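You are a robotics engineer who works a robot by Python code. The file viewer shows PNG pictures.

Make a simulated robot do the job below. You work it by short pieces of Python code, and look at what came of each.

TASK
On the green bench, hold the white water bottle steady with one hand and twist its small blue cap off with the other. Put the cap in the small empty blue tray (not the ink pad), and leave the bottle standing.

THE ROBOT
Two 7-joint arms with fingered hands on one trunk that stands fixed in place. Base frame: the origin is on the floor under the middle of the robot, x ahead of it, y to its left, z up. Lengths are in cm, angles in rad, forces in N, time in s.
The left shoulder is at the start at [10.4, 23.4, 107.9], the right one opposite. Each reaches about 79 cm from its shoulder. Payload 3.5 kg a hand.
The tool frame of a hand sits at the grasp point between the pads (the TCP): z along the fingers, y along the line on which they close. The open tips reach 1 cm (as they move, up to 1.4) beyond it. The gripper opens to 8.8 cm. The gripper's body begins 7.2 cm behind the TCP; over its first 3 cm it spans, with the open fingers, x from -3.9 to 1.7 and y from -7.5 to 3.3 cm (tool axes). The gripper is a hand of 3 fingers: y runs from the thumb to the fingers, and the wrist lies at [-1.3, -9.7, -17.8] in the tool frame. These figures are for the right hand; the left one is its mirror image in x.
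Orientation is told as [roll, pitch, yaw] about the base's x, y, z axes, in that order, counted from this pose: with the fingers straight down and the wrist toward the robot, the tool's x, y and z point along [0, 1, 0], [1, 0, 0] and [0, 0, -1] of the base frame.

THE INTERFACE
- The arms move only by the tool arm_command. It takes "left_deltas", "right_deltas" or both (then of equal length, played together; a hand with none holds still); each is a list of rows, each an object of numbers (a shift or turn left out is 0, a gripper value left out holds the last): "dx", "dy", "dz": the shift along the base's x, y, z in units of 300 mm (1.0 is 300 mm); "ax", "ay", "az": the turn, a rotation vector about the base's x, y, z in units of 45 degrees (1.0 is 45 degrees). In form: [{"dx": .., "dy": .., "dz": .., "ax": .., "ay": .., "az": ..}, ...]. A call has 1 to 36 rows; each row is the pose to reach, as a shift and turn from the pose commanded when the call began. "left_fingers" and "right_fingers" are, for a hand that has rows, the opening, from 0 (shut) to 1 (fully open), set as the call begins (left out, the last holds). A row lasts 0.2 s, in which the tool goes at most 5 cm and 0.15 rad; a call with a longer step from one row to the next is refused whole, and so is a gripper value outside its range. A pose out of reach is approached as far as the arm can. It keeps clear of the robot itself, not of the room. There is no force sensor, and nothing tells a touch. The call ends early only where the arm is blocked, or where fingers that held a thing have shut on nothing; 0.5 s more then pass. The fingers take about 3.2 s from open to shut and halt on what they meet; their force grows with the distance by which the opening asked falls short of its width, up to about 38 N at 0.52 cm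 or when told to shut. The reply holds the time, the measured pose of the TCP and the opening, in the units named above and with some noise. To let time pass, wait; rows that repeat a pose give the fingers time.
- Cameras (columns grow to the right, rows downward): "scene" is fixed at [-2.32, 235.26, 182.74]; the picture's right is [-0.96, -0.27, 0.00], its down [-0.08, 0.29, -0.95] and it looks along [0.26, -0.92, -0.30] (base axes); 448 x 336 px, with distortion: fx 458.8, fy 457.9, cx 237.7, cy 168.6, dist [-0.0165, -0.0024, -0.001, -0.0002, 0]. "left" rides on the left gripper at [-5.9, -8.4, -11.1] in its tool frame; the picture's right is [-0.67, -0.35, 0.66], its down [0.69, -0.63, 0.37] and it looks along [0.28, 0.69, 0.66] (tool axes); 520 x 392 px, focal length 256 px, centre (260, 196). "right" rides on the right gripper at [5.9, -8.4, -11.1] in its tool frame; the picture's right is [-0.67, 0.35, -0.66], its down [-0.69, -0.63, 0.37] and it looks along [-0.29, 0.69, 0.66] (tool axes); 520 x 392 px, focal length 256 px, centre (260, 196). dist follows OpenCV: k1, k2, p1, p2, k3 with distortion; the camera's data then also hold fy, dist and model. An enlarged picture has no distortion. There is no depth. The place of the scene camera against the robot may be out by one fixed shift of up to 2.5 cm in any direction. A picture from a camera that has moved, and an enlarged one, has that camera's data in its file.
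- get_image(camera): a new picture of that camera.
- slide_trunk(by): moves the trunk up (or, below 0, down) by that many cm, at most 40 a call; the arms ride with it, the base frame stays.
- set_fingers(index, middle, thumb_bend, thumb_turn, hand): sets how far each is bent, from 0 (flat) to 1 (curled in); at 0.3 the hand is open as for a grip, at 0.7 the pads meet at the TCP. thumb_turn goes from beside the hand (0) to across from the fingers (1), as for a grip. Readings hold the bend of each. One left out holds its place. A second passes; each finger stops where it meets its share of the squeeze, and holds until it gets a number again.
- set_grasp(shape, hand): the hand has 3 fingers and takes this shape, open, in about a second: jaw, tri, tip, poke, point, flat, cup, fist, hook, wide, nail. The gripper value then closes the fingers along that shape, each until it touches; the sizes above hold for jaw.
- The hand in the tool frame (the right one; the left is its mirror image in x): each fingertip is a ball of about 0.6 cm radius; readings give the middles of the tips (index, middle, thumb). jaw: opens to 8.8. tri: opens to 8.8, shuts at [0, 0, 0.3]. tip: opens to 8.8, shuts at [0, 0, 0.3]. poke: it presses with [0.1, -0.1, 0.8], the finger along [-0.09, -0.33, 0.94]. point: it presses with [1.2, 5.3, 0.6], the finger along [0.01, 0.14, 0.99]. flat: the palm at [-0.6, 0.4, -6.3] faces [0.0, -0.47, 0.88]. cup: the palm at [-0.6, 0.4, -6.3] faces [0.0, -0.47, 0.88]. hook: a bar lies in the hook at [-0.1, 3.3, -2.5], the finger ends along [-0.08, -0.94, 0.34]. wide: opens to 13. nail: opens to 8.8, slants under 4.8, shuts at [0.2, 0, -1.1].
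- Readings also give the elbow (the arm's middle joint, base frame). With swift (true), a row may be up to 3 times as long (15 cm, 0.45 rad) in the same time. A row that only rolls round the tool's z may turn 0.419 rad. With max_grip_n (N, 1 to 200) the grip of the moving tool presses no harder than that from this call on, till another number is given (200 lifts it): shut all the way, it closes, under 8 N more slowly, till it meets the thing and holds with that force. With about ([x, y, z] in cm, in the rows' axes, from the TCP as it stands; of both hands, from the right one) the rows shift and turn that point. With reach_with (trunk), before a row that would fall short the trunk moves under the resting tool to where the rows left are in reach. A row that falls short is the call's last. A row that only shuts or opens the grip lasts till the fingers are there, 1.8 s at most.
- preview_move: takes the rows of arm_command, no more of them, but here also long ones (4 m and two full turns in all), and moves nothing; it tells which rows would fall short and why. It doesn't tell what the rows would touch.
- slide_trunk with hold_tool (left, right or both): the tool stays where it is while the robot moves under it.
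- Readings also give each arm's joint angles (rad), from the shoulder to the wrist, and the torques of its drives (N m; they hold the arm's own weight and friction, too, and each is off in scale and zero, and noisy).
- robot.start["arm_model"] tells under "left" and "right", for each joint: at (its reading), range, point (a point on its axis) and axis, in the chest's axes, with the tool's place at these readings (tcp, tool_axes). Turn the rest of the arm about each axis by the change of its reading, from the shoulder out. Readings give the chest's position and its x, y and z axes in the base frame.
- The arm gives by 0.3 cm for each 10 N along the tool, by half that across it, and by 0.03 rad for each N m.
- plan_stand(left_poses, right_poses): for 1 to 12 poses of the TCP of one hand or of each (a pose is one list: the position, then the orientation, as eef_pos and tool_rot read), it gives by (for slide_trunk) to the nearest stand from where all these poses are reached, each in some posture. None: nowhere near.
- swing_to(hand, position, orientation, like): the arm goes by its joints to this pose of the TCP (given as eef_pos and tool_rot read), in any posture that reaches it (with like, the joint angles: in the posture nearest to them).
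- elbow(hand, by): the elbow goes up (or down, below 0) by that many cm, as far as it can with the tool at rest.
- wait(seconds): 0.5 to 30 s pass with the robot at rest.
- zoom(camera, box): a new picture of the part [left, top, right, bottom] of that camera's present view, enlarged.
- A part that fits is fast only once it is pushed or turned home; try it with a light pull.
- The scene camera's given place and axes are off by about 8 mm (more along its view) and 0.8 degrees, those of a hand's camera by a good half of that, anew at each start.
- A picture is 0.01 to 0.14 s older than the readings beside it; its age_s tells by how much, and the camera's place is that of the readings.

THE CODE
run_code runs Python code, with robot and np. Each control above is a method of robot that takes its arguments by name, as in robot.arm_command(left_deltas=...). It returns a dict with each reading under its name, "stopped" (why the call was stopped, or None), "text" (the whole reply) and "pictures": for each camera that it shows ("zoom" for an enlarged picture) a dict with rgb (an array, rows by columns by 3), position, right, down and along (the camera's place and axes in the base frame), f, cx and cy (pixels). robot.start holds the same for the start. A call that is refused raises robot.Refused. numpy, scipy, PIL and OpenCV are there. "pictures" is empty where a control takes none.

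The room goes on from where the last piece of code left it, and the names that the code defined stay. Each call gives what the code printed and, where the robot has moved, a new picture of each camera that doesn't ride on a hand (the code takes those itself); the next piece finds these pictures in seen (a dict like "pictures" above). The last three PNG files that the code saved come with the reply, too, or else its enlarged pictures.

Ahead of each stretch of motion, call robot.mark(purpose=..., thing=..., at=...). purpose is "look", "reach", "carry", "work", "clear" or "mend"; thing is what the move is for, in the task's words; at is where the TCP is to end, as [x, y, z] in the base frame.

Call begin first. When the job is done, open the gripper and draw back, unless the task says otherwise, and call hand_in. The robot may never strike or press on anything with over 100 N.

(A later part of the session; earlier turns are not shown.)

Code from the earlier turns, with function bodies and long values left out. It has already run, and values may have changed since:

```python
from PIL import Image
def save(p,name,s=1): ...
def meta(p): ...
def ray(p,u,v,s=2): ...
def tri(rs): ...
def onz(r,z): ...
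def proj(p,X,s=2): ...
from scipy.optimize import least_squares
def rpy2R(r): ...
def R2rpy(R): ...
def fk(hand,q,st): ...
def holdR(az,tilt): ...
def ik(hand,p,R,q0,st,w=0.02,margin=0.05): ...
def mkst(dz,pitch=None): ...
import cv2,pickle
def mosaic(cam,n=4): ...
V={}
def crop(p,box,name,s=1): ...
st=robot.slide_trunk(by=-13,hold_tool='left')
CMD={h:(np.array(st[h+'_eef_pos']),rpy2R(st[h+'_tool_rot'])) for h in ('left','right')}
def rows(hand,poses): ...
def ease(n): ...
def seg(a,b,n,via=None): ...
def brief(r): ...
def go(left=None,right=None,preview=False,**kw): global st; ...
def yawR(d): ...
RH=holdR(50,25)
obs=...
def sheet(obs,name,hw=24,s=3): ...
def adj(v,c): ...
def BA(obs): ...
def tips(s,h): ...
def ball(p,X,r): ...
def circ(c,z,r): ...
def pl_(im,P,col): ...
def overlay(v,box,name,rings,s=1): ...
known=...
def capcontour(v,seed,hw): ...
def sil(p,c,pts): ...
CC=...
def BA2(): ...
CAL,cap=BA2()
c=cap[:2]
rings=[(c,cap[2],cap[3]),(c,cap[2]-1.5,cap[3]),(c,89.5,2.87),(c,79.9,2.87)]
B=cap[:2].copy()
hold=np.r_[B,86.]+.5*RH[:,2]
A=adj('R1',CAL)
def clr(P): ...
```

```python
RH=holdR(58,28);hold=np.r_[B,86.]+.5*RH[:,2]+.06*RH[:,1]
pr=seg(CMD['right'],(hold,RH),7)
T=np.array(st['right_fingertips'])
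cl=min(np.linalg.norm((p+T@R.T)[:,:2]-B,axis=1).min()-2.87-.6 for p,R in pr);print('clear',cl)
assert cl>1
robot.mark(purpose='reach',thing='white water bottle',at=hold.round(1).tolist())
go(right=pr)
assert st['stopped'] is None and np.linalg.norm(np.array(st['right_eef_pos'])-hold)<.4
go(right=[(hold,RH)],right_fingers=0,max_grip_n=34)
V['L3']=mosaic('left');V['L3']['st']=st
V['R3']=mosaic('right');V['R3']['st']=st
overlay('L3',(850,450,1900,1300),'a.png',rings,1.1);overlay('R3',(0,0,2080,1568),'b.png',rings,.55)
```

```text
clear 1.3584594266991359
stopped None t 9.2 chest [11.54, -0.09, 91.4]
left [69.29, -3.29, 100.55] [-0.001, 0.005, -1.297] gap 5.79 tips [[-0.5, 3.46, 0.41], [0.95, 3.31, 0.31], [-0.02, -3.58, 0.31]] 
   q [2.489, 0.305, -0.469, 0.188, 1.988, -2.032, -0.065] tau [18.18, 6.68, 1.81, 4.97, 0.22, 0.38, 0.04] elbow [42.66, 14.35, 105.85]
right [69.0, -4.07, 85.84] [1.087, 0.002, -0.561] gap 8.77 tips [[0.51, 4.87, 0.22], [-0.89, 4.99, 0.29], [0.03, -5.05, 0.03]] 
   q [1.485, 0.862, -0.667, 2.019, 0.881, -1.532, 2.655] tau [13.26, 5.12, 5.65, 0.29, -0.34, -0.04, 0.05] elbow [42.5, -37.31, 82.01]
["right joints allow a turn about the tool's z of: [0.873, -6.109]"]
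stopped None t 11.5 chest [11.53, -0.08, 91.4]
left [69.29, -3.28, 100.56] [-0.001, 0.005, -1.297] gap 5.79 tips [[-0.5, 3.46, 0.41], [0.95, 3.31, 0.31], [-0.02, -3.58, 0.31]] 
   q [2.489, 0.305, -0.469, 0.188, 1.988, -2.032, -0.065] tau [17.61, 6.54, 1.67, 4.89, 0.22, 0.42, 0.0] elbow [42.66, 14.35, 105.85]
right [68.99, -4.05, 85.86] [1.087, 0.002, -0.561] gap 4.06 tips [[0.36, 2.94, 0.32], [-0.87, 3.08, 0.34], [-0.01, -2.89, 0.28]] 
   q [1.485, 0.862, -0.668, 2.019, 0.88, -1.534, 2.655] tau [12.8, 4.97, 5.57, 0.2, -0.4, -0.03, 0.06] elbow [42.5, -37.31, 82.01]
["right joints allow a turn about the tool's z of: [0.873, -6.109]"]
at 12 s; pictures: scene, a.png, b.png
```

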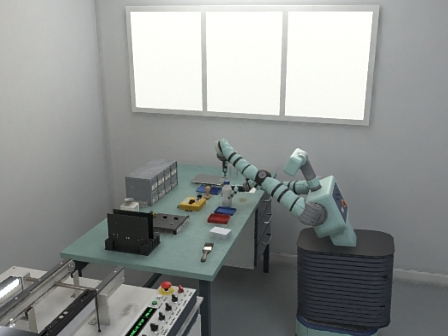

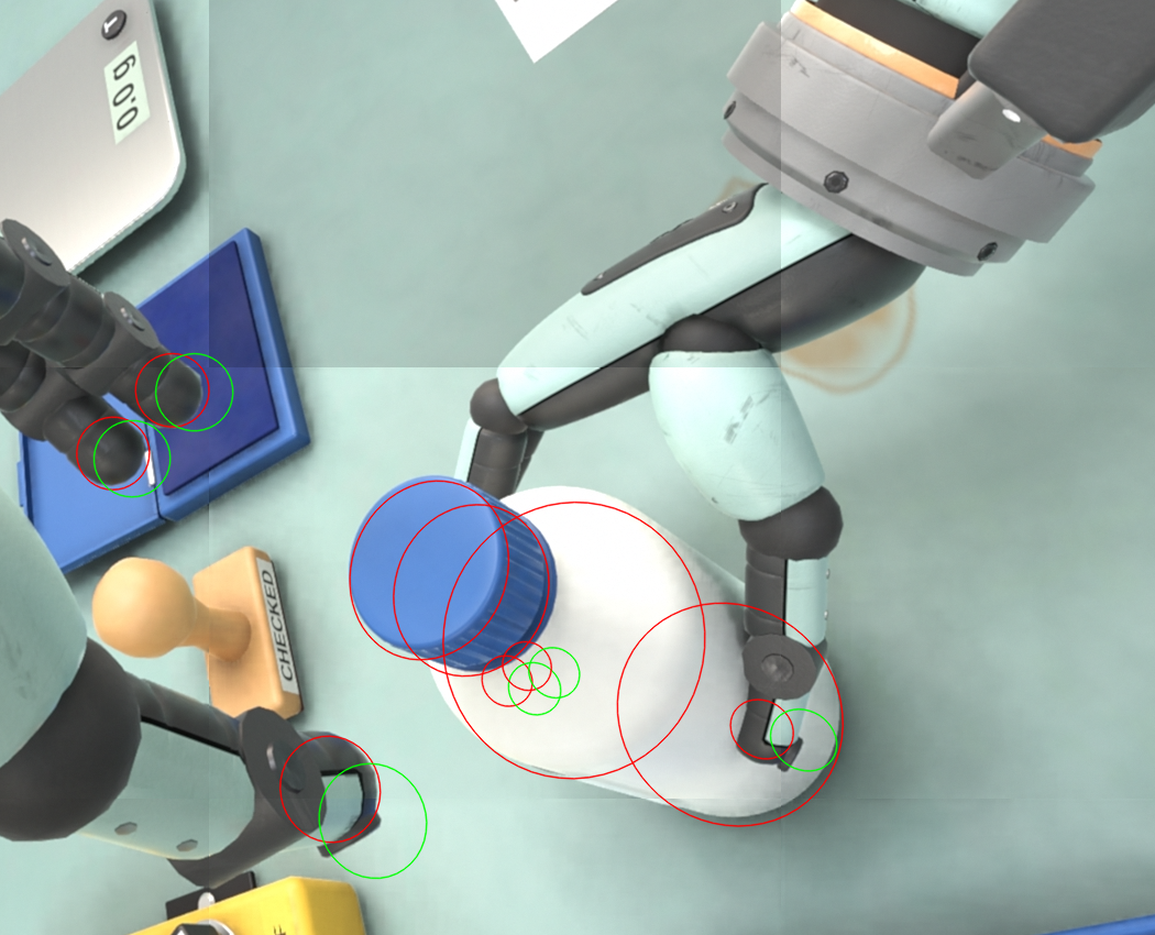

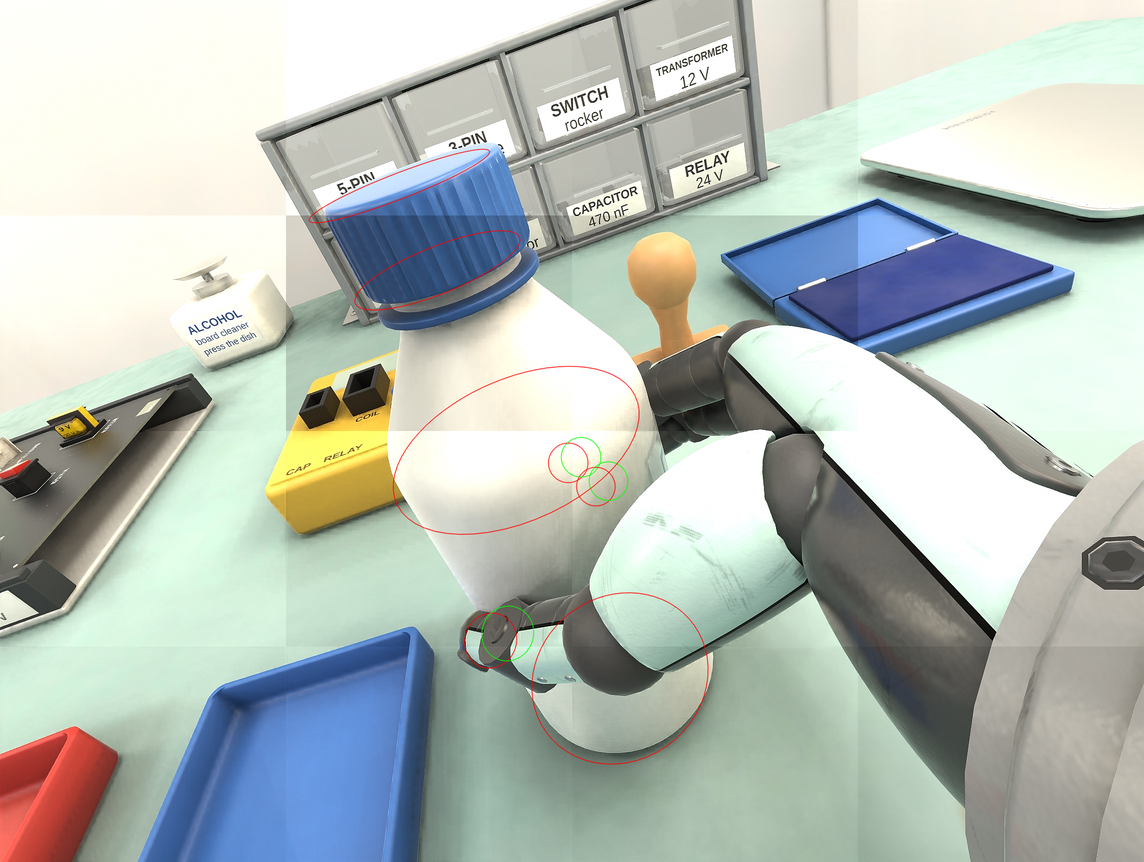

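```python
def fitcap(views,x0):
    C={v:capcontour(v,seed,0) for v,seed in views.items()};A={v:adj(v,CAL) for v in views}
    s=least_squares(lambda x:np.concatenate([sil(A[v],np.r_[x,cap[3:]],C[v]) for v in views])/3,x0,loss='soft_l1')
    return s.x,np.median(abs(s.fun))*3
c3,e=fitcap({'L3':(1240,970),'R3':(780,430)},cap[:3]);print(c3,e)
print(np.linalg.norm(tips(st,'right')[:,:2]-c3[:2],axis=1),st['right_bend'])
za=robot.zoom(camera='scene',box=[205,172,280,228])['pictures']['zoom'];save(za,'a.png',2.5)
zb=robot.zoom(camera='left',box=[330,220,430,295])['pictures']['zoom'];save(zb,'b.png',2)
```

```text
[68.73754268 -4.65129177 95.10625335] 2.286085011016155
[3.03806378 3.02060642 3.12484936] [0.5, 0.47, 0.55, 1.0]
at 12 s; pictures: a.png, b.png
```

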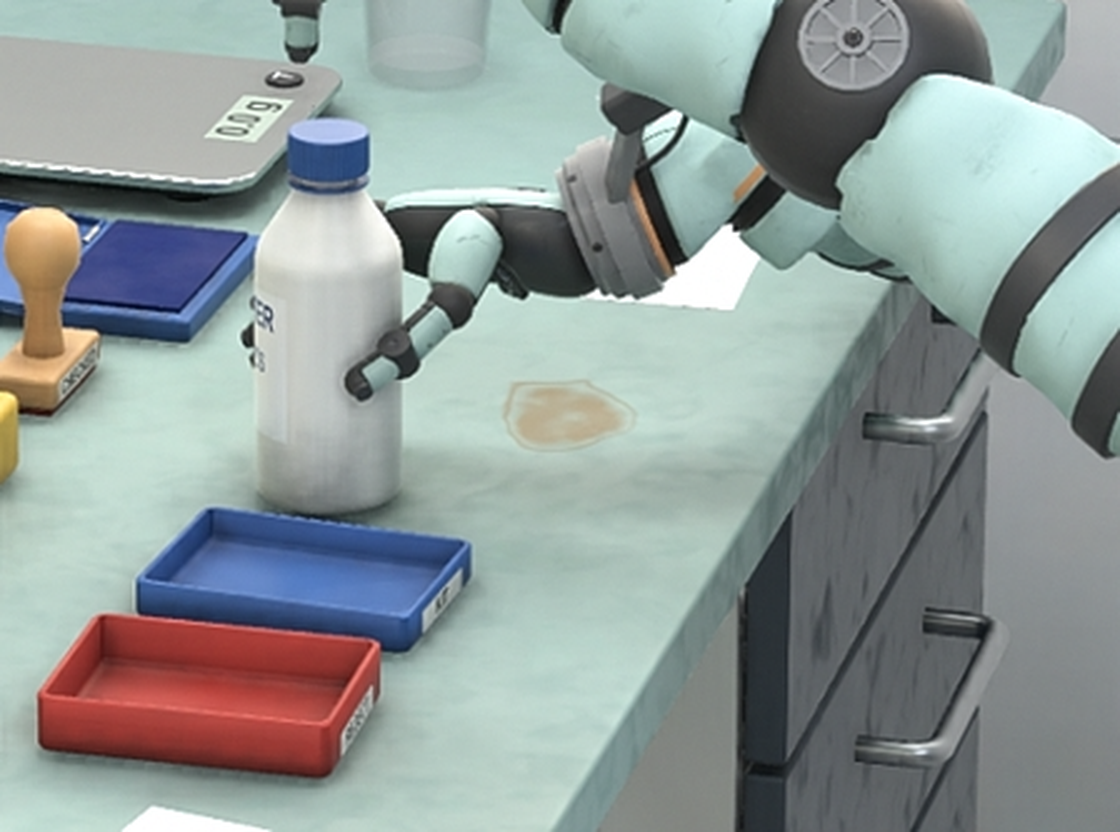

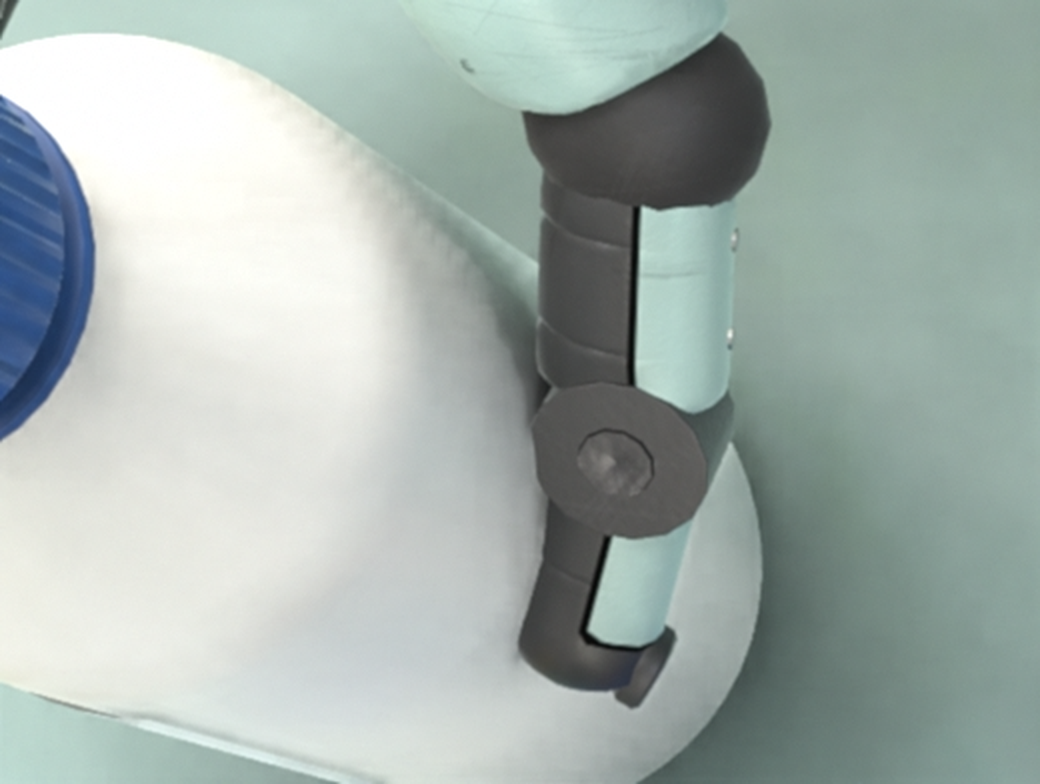

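```python
C=np.array([68.74,-4.62]);OFF=np.array([.12,-.04,0])
def cp(yaw,z): 
    R=yawR(yaw);return (np.r_[C,z]-R@OFF,R)
tg=cp(-75,94.55)
robot.mark(purpose='reach',thing='small blue cap',at=tg[0].round(1).tolist())
go(left=seg(CMD['left'],tg,6,via=[68.7,-4.5,98.5]),left_fingers=0.58)
V['L4']=mosaic('left');V['L4']['st']=st
V['R4']=mosaic('right');V['R4']['st']=st
rings=[(C,95.08,1.61),(C,93.58,1.61)]
overlay('L4',(750,600,1550,1350),'a.png',rings,1.2);overlay('R4',(300,0,1300,800),'b.png',rings,1)
```

```text
stopped None t 13.9 chest [11.56, -0.08, 91.35]
left [68.45, -4.59, 94.6] [0.002, 0.006, -1.3] gap 5.1 tips [[-0.46, 3.07, 0.39], [0.94, 3.07, 0.29], [-0.02, -3.23, 0.33]] 
   q [2.164, 0.389, -0.475, 0.787, 1.991, -2.028, 0.216] tau [19.02, 5.43, 3.25, 3.75, 0.15, 0.36, 0.01] elbow [46.75, 18.77, 97.25]
right [68.97, -4.07, 85.86] [1.087, 0.002, -0.561] gap 3.97 tips [[0.36, 2.94, 0.32], [-0.87, 3.08, 0.34], [-0.01, -2.89, 0.28]] 
   q [1.485, 0.862, -0.667, 2.021, 0.881, -1.536, 2.656] tau [13.12, 4.94, 5.7, 0.34, -0.45, -0.01, 0.03] elbow [42.5, -37.31, 82.01]
["left joints allow a turn about the tool's z of: [0.175, -1.92]"]
at 14 s; pictures: scene, a.png, b.png
```

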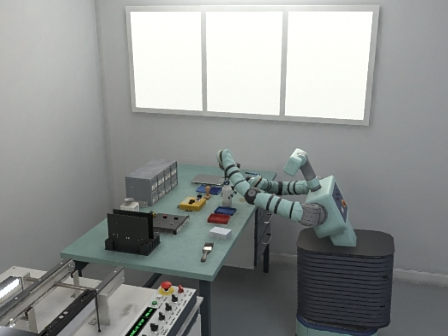

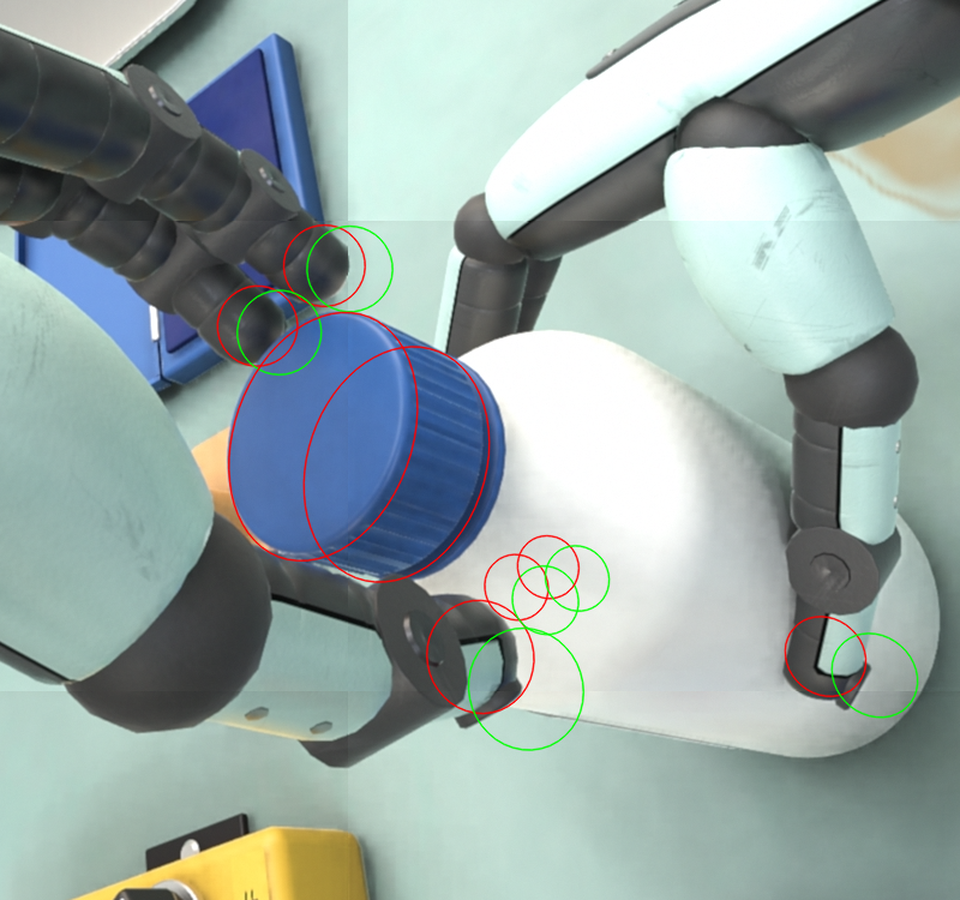

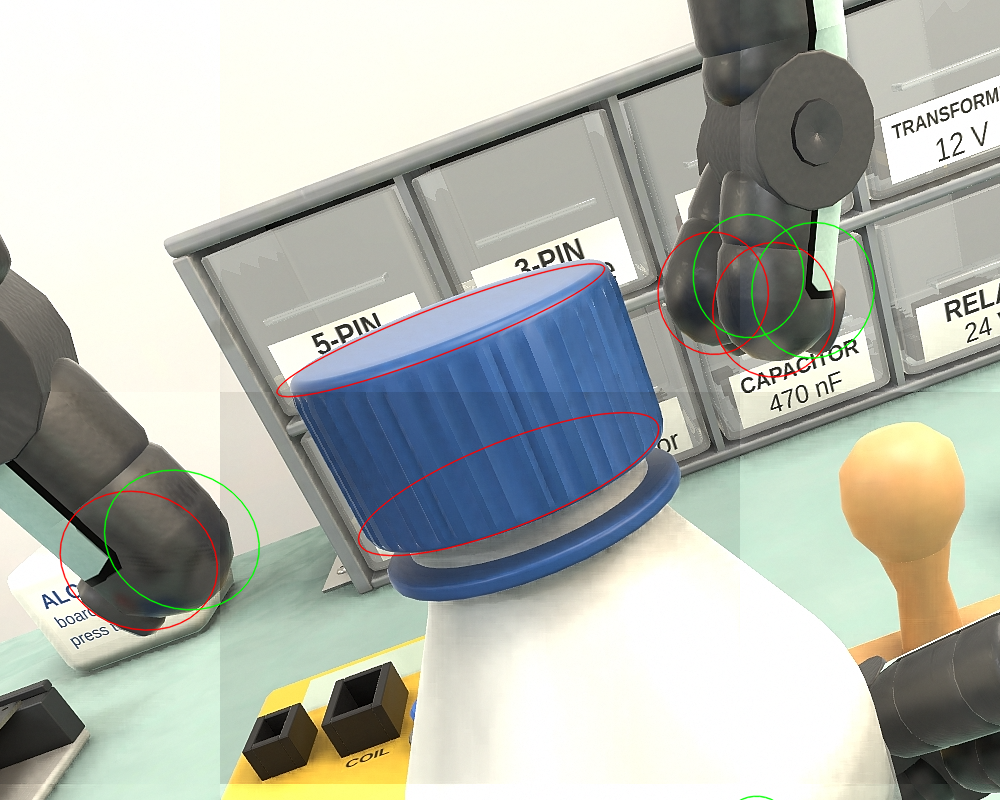

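```python
def twist(y0,y1,z0,z1,n): return [cp(y0+(y1-y0)*s,z0+(z1-z0)*s) for s in ease(n)]
def look(tag):
    a=robot.zoom(camera='right',box=[100,20,340,200])['pictures']['zoom']
    b=robot.zoom(camera='scene',box=[205,172,280,228])['pictures']['zoom']
    c=robot.zoom(camera='left',box=[180,150,420,330])['pictures']['zoom']
    H=392;ims=[np.asarray(Image.fromarray(p['rgb']).resize((int(p['rgb'].shape[1]*H/p['rgb'].shape[0]),H),Image.LANCZOS)) for p in (a,b,c)]
    Image.fromarray(np.hstack(ims)).save(tag+'.png');return a,b,c
Z=94.45
robot.mark(purpose='work',thing='small blue cap',at=cp(30,Z)[0].round(1).tolist())
go(left=[cp(-75,Z)],left_fingers=0,max_grip_n=38)
k0=look('a')
assert st['stopped'] is None and st['left_finger_gap']>1.2
go(left=twist(-75,30,Z,Z+.08,14))
k1=look('b')
```

```text
stopped None t 14.6 chest [11.56, -0.08, 91.35]
left [68.58, -4.61, 94.72] [0.001, 0.006, -1.297] gap 3.7 tips [[-0.51, 2.45, 0.41], [0.88, 2.31, 0.28], [0.03, -2.62, 0.25]] 
   q [2.162, 0.389, -0.475, 0.787, 1.99, -2.026, 0.215] tau [19.15, 5.26, 3.13, 3.76, 0.11, 0.45, -0.03] elbow [46.9, 18.68, 97.26]
right [68.98, -4.07, 85.86] [1.087, 0.002, -0.561] gap 3.97 tips [[0.36, 2.94, 0.32], [-0.87, 3.08, 0.34], [-0.01, -2.89, 0.28]] 
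   q [1.485, 0.862, -0.667, 2.021, 0.881, -1.536, 2.656] tau [13.1, 4.74, 5.88, 0.25, -0.38, -0.09, 0.04] elbow [42.5, -37.31, 82.01]
["left joints allow a turn about the tool's z of: [0.175, -1.92]"]
stopped None t 18.2 chest [11.69, -0.07, 91.34]
left [68.8, -4.46, 94.66] [0.01, -0.01, 0.538] gap 1.52 tips [[-0.34, 1.66, 0.41], [0.99, 0.94, 0.04], [-2.13, -1.17, -0.11]] 
   q [2.393, 0.298, -1.04, 0.817, 1.894, -2.478, 2.337] tau [19.63, 5.66, 4.19, 1.4, 0.04, 0.82, 0.33] elbow [44.51, 13.9, 101.7]
right [68.92, -4.12, 85.96] [1.084, 0.004, -0.563] gap 3.92 tips [[0.44, 2.85, 0.28], [-1.02, 3.01, 0.26], [0.13, -2.99, 0.21]] 
   q [1.487, 0.867, -0.663, 2.023, 0.89, -1.539, 2.656] tau [13.66, 2.37, 4.89, 1.42, -0.03, 0.51, 0.0] elbow [42.68, -37.67, 81.9]
["left joints allow a turn about the tool's z of: [2.094, 0.0]"]
at 18 s; pictures: scene, a.png, b.png
```

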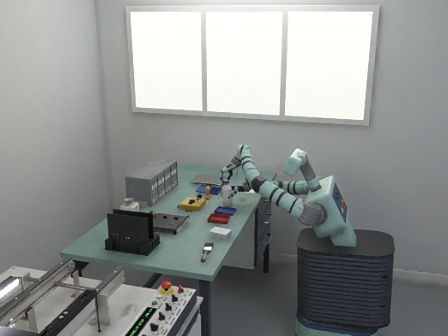

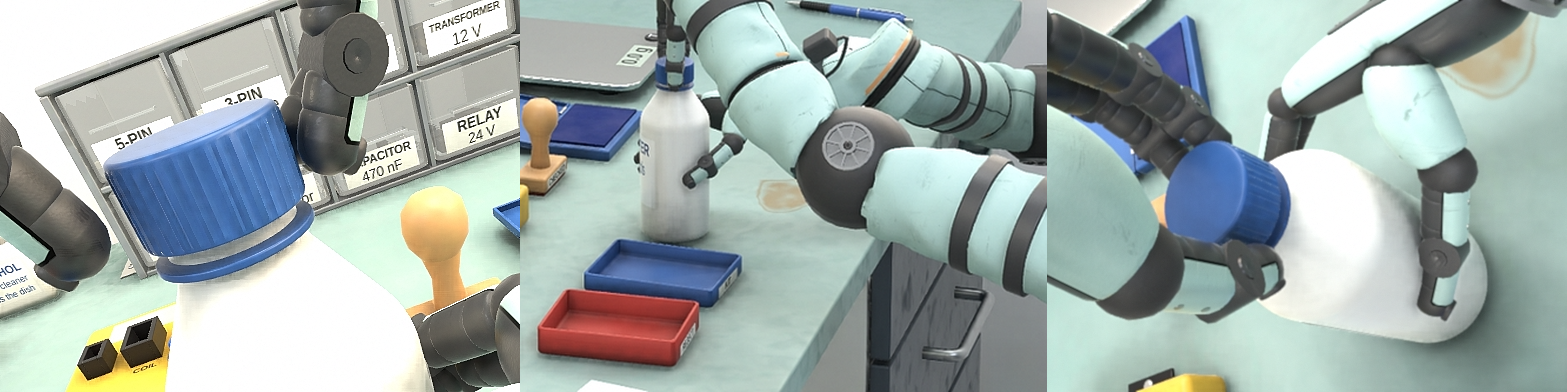

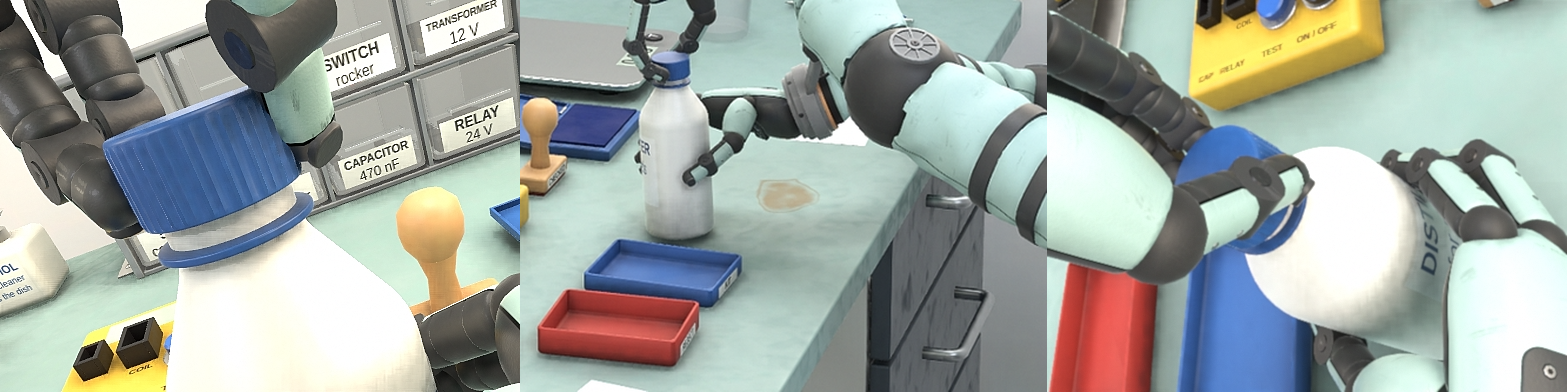

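```python
V['L5']=mosaic('left');V['L5']['st']=st
V['R5']=mosaic('right');V['R5']['st']=st
rings=[(C,95.08,1.61),(C,93.58,1.61),(C,80,2.8)]
overlay('L5',(750,600,1750,1400),'a.png',rings,1.1);overlay('R5',(300,0,1500,1450),'b.png',rings,.9)
za=robot.zoom(camera='scene',box=[200,165,275,221])['pictures']['zoom'];save(za,'c.png',2.5)
print(st['left_bend'],st['right_bend'])
```

```text
[0.6, 0.68, 0.63, 0.88] [0.5, 0.48, 0.55, 0.99]
at 18 s; pictures: a.png, b.png, c.png
```

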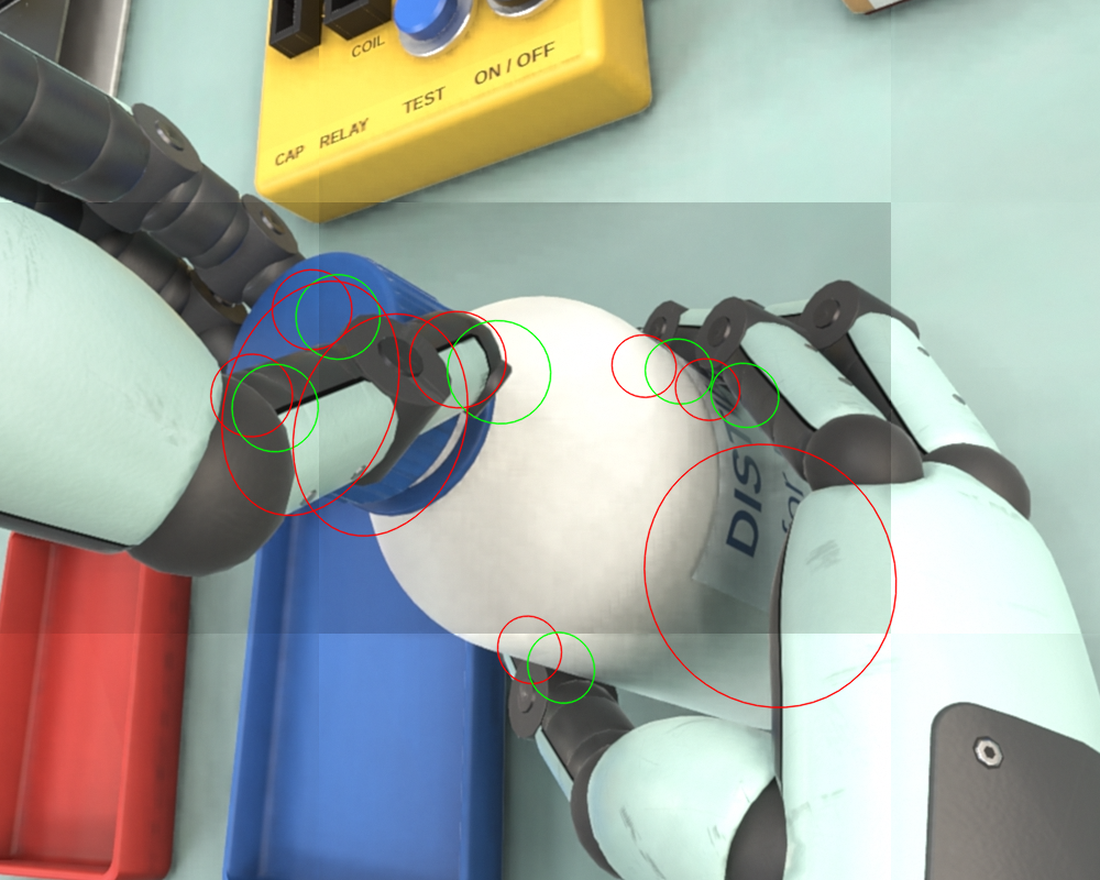

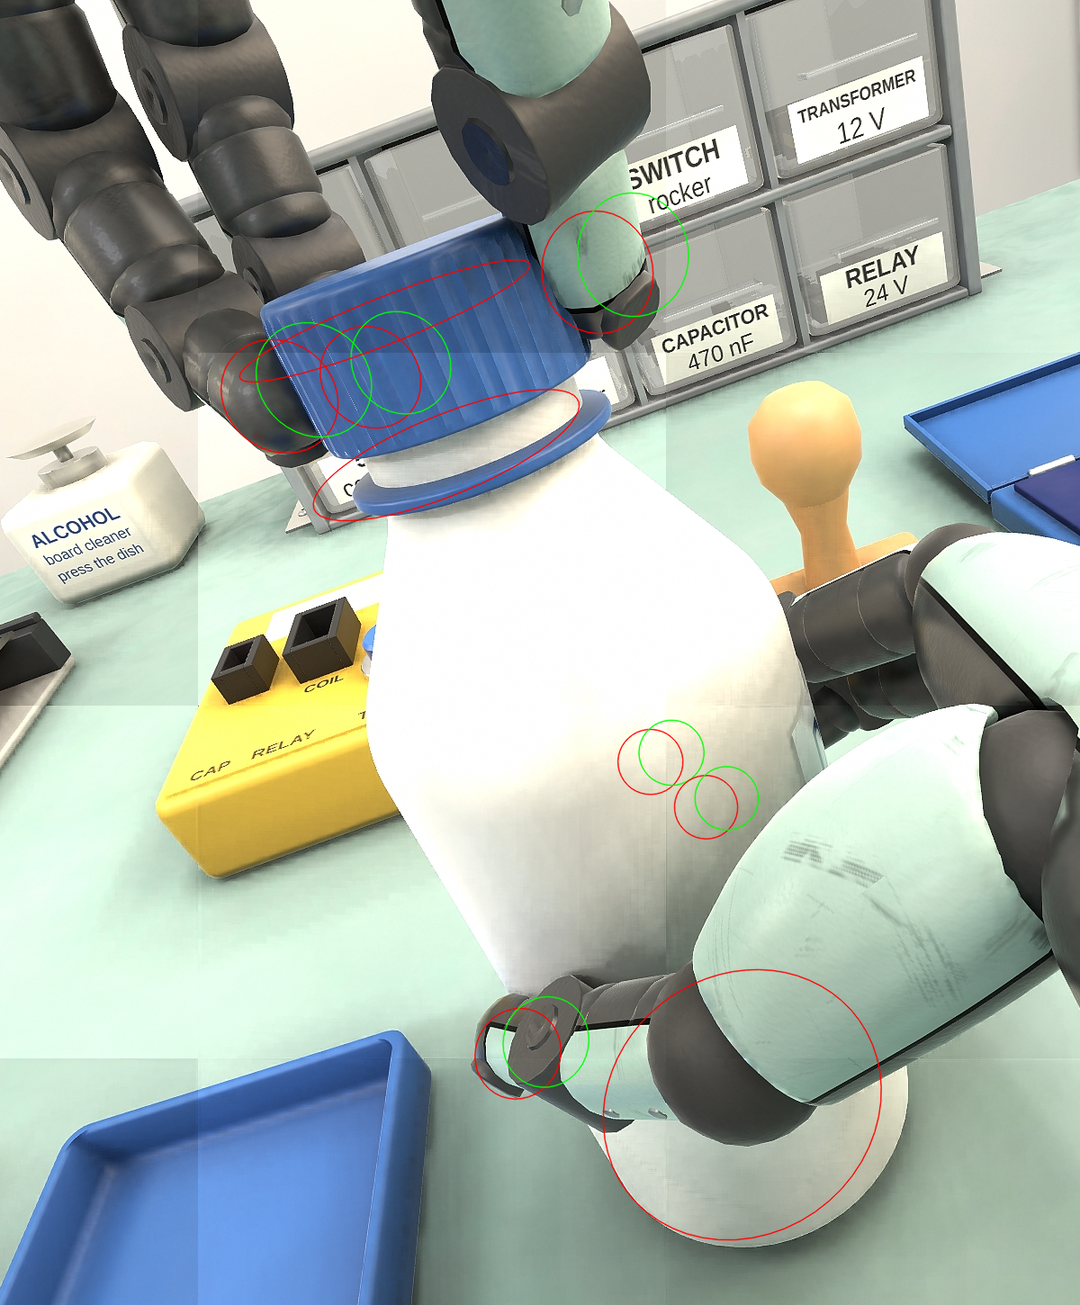

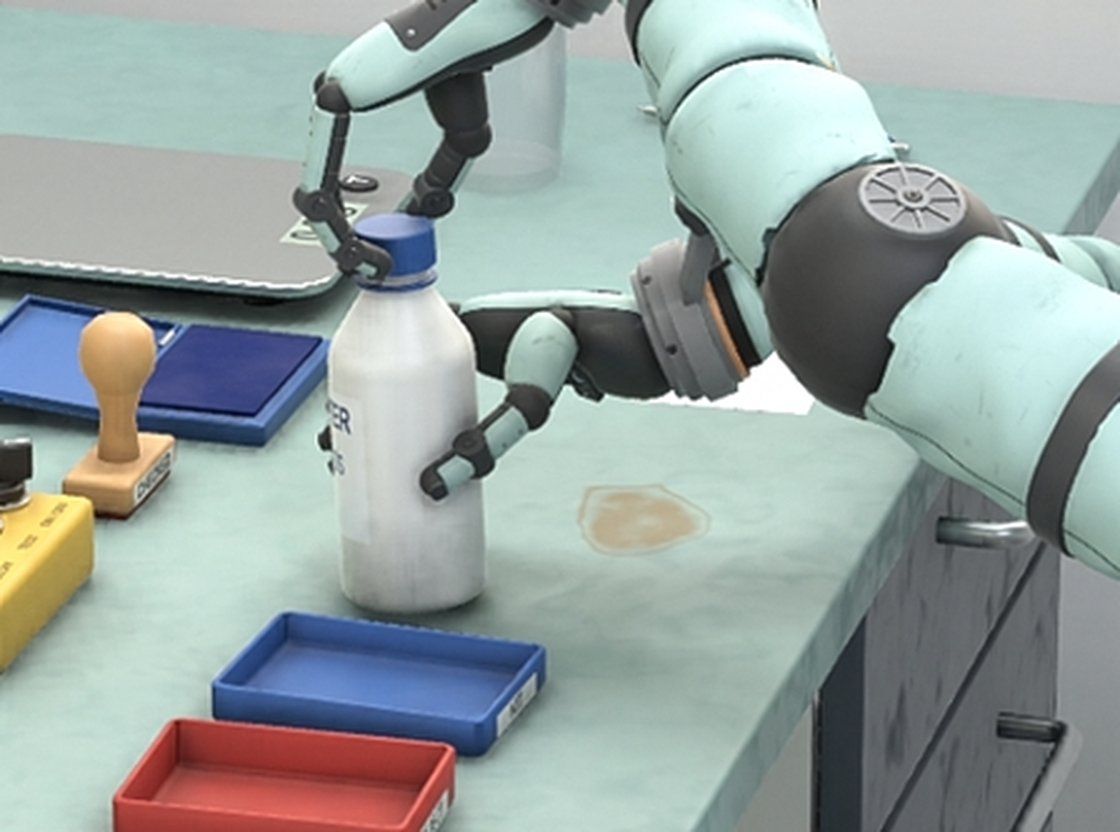

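```python
robot.mark(purpose='work',thing='small blue cap',at=cp(-75,Z)[0].round(1).tolist())
go(left=[CMD['left']],left_fingers=0.6)
k2=look('a')
V['L6']=mosaic('left');V['L6']['st']=st
V['R6']=mosaic('right');V['R6']['st']=st
overlay('L6',(750,600,1750,1400),'b.png',rings,1);overlay('R6',(300,0,1500,1450),'c.png',rings,.8)
```

```text
stopped None t 19.8 chest [11.66, -0.06, 91.35]
left [68.7, -4.57, 94.65] [0.003, 0.001, 0.531] gap 5.23 tips [[-0.52, 3.29, 0.29], [0.88, 3.27, 0.22], [-0.12, -3.29, 0.22]] 
   q [2.395, 0.297, -1.035, 0.812, 1.892, -2.47, 2.328] tau [17.42, 7.58, 3.49, 0.5, -0.2, -0.16, -0.03] elbow [44.51, 13.9, 101.7]
right [68.89, -4.07, 85.93] [1.087, 0.006, -0.559] gap 3.83 tips [[0.64, 2.89, 0.3], [-0.97, 3.06, 0.29], [-0.13, -2.92, 0.19]] 
   q [1.487, 0.862, -0.665, 2.021, 0.883, -1.538, 2.656] tau [13.4, 5.5, 6.24, 0.23, -0.6, -0.05, 0.07] elbow [42.38, -37.41, 81.72]
["left joints allow a turn about the tool's z of: [2.094, 0.0]"]
at 20 s; pictures: scene, a.png, b.png, c.png
```

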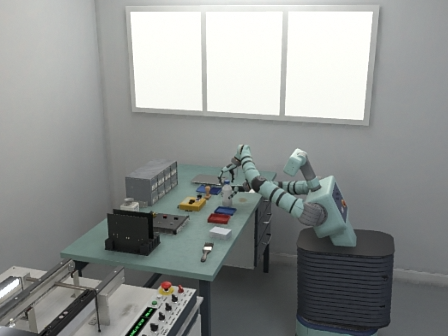

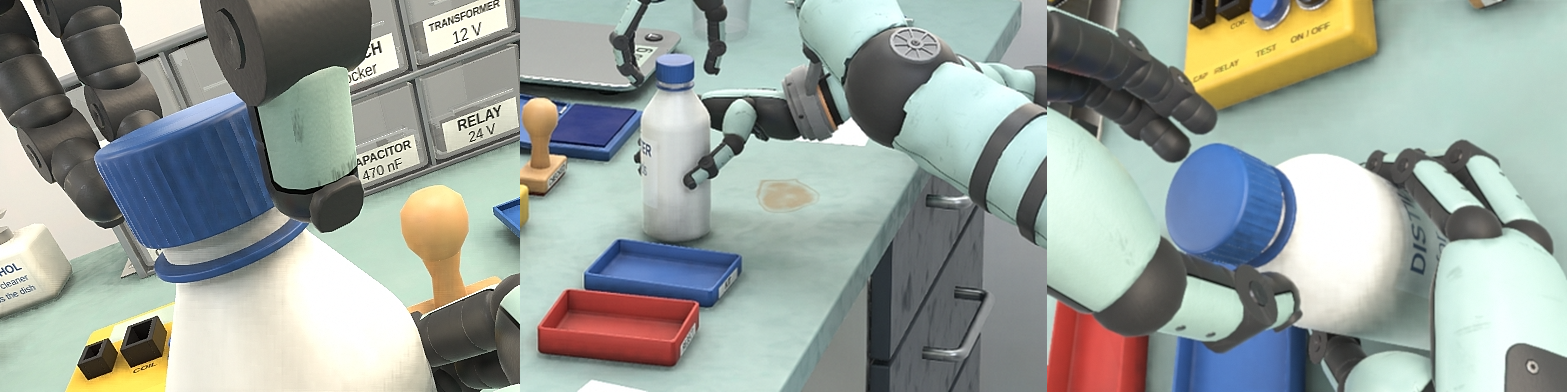

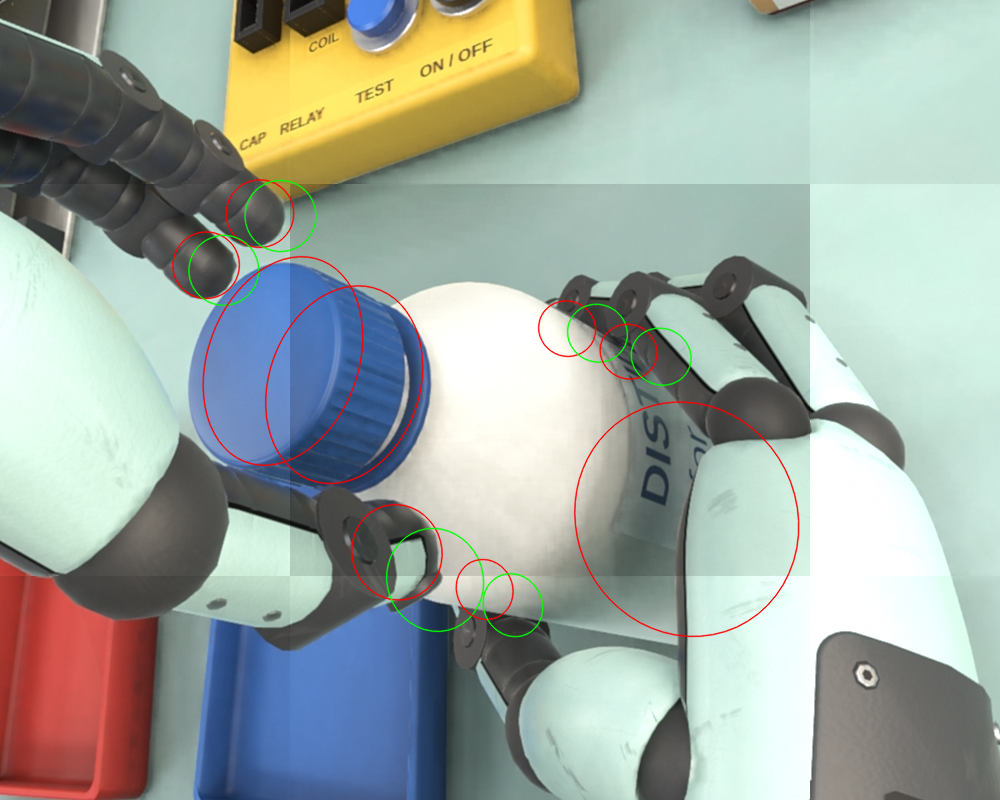

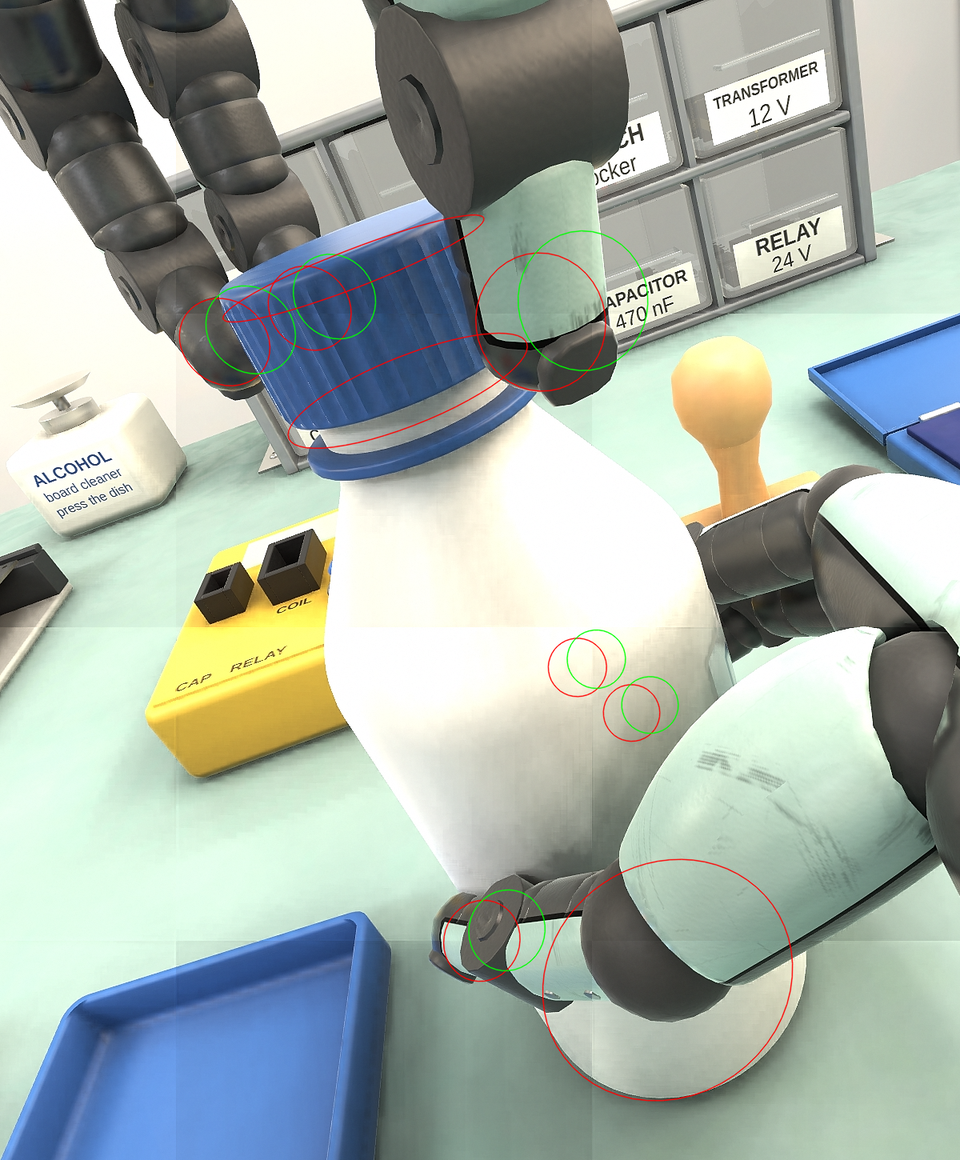

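```python
C=np.array([68.74,-4.6]);Z=94.55
go(left=twist(30,-75,94.53,Z,10))
go(left=[CMD['left']],left_fingers=0,max_grip_n=12)
k3=look('a')
```

```text
stopped None t 22.1 chest [11.7, -0.04, 91.34]
left [68.53, -4.58, 94.71] [-0.006, -0.002, -1.3] gap 5.24 tips [[-0.52, 3.29, 0.29], [0.87, 3.26, 0.4], [-0.11, -3.35, 0.2]] 
   q [2.159, 0.387, -0.452, 0.796, 1.986, -2.039, 0.225] tau [19.06, 5.59, 2.97, 4.43, 0.11, 0.43, 0.04] elbow [47.05, 18.91, 96.76]
right [68.92, -4.06, 85.9] [1.085, 0.004, -0.559] gap 3.83 tips [[0.64, 2.89, 0.3], [-0.97, 3.06, 0.29], [-0.06, -2.97, 0.17]] 
   q [1.487, 0.862, -0.665, 2.021, 0.883, -1.538, 2.656] tau [13.79, 4.76, 6.47, 0.92, -0.57, 0.12, 0.08] elbow [42.38, -37.41, 81.72]
["left joints allow a turn about the tool's z of: [0.175, -1.92]"]
stopped None t 24.0 chest [11.69, -0.03, 91.34]
left [68.54, -4.6, 94.73] [-0.004, -0.001, -1.297] gap 2.62 tips [[-0.48, 1.72, 0.32], [0.9, 1.87, 0.3], [0.0, -2.02, 0.24]] 
   q [2.159, 0.387, -0.454, 0.798, 1.984, -2.037, 0.227] tau [18.22, 6.48, 3.1, 4.54, 0.19, 0.26, 0.02] elbow [47.05, 18.91, 96.76]
right [68.9, -4.02, 85.9] [1.087, 0.0, -0.56] gap 3.82 tips [[0.6, 2.69, 0.28], [-0.97, 3.06, 0.29], [-0.06, -2.97, 0.17]] 
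   q [1.487, 0.862, -0.667, 2.023, 0.88, -1.539, 2.656] tau [13.37, 6.37, 6.49, 0.47, -0.67, -0.15, 0.14] elbow [42.38, -37.41, 81.72]
["left joints allow a turn about the tool's z of: [0.175, -1.92]"]
at 24 s; pictures: scene, a.png
```

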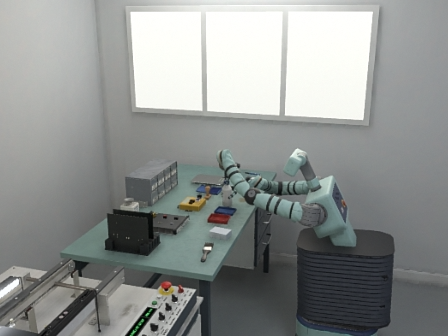

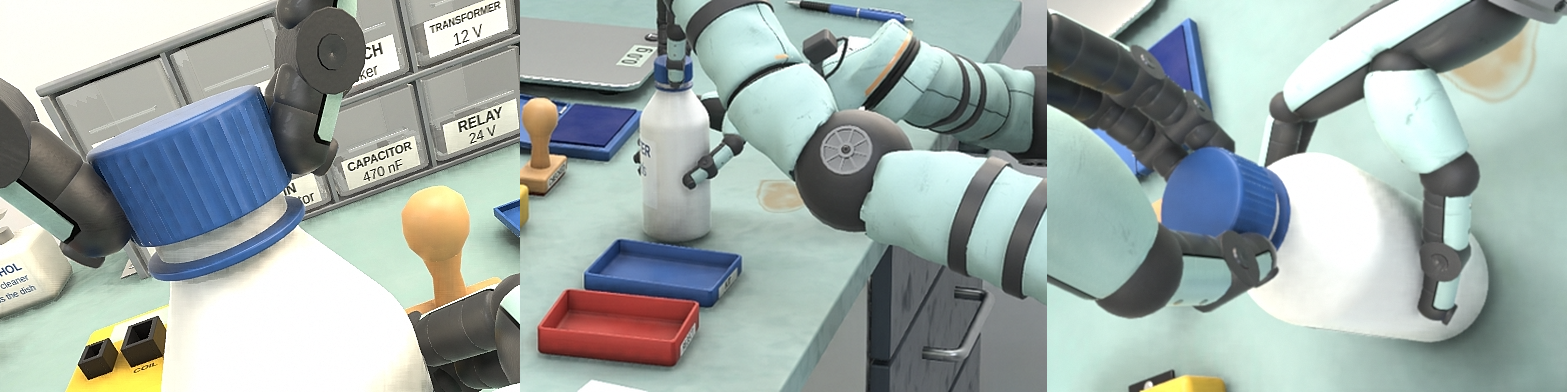

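```python
robot.mark(purpose='work',thing='small blue cap',at=cp(30,Z+.2)[0].round(1).tolist())
go(left=twist(-75,30,Z,Z+.22,14))
k4=look('a')
save(robot.zoom(camera='right',box=[110,20,290,170])['pictures']['zoom'],'b.png',2)
```

```text
stopped None t 27.2 chest [11.69, -0.09, 91.35]
left [68.76, -4.58, 94.84] [0.002, 0.006, 0.537] gap 2.57 tips [[-0.48, 1.72, 0.32], [0.88, 1.7, 0.27], [-0.13, -1.97, 0.14]] 
   q [2.412, 0.293, -1.058, 0.785, 1.906, -2.45, 2.311] tau [18.4, 8.17, 3.54, 0.15, -0.23, -0.49, -0.02] elbow [44.22, 13.44, 102.19]
right [68.9, -4.09, 85.91] [1.087, -0.002, -0.56] gap 3.82 tips [[0.6, 2.69, 0.28], [-0.81, 2.99, 0.37], [0.15, -3.06, 0.14]] 
   q [1.487, 0.862, -0.667, 2.023, 0.88, -1.538, 2.655] tau [12.86, 5.56, 6.17, -0.45, -0.67, -0.08, 0.24] elbow [42.38, -37.41, 81.72]
["left joints allow a turn about the tool's z of: [2.094, 0.0]"]
at 27 s; pictures: scene, a.png, b.png
```

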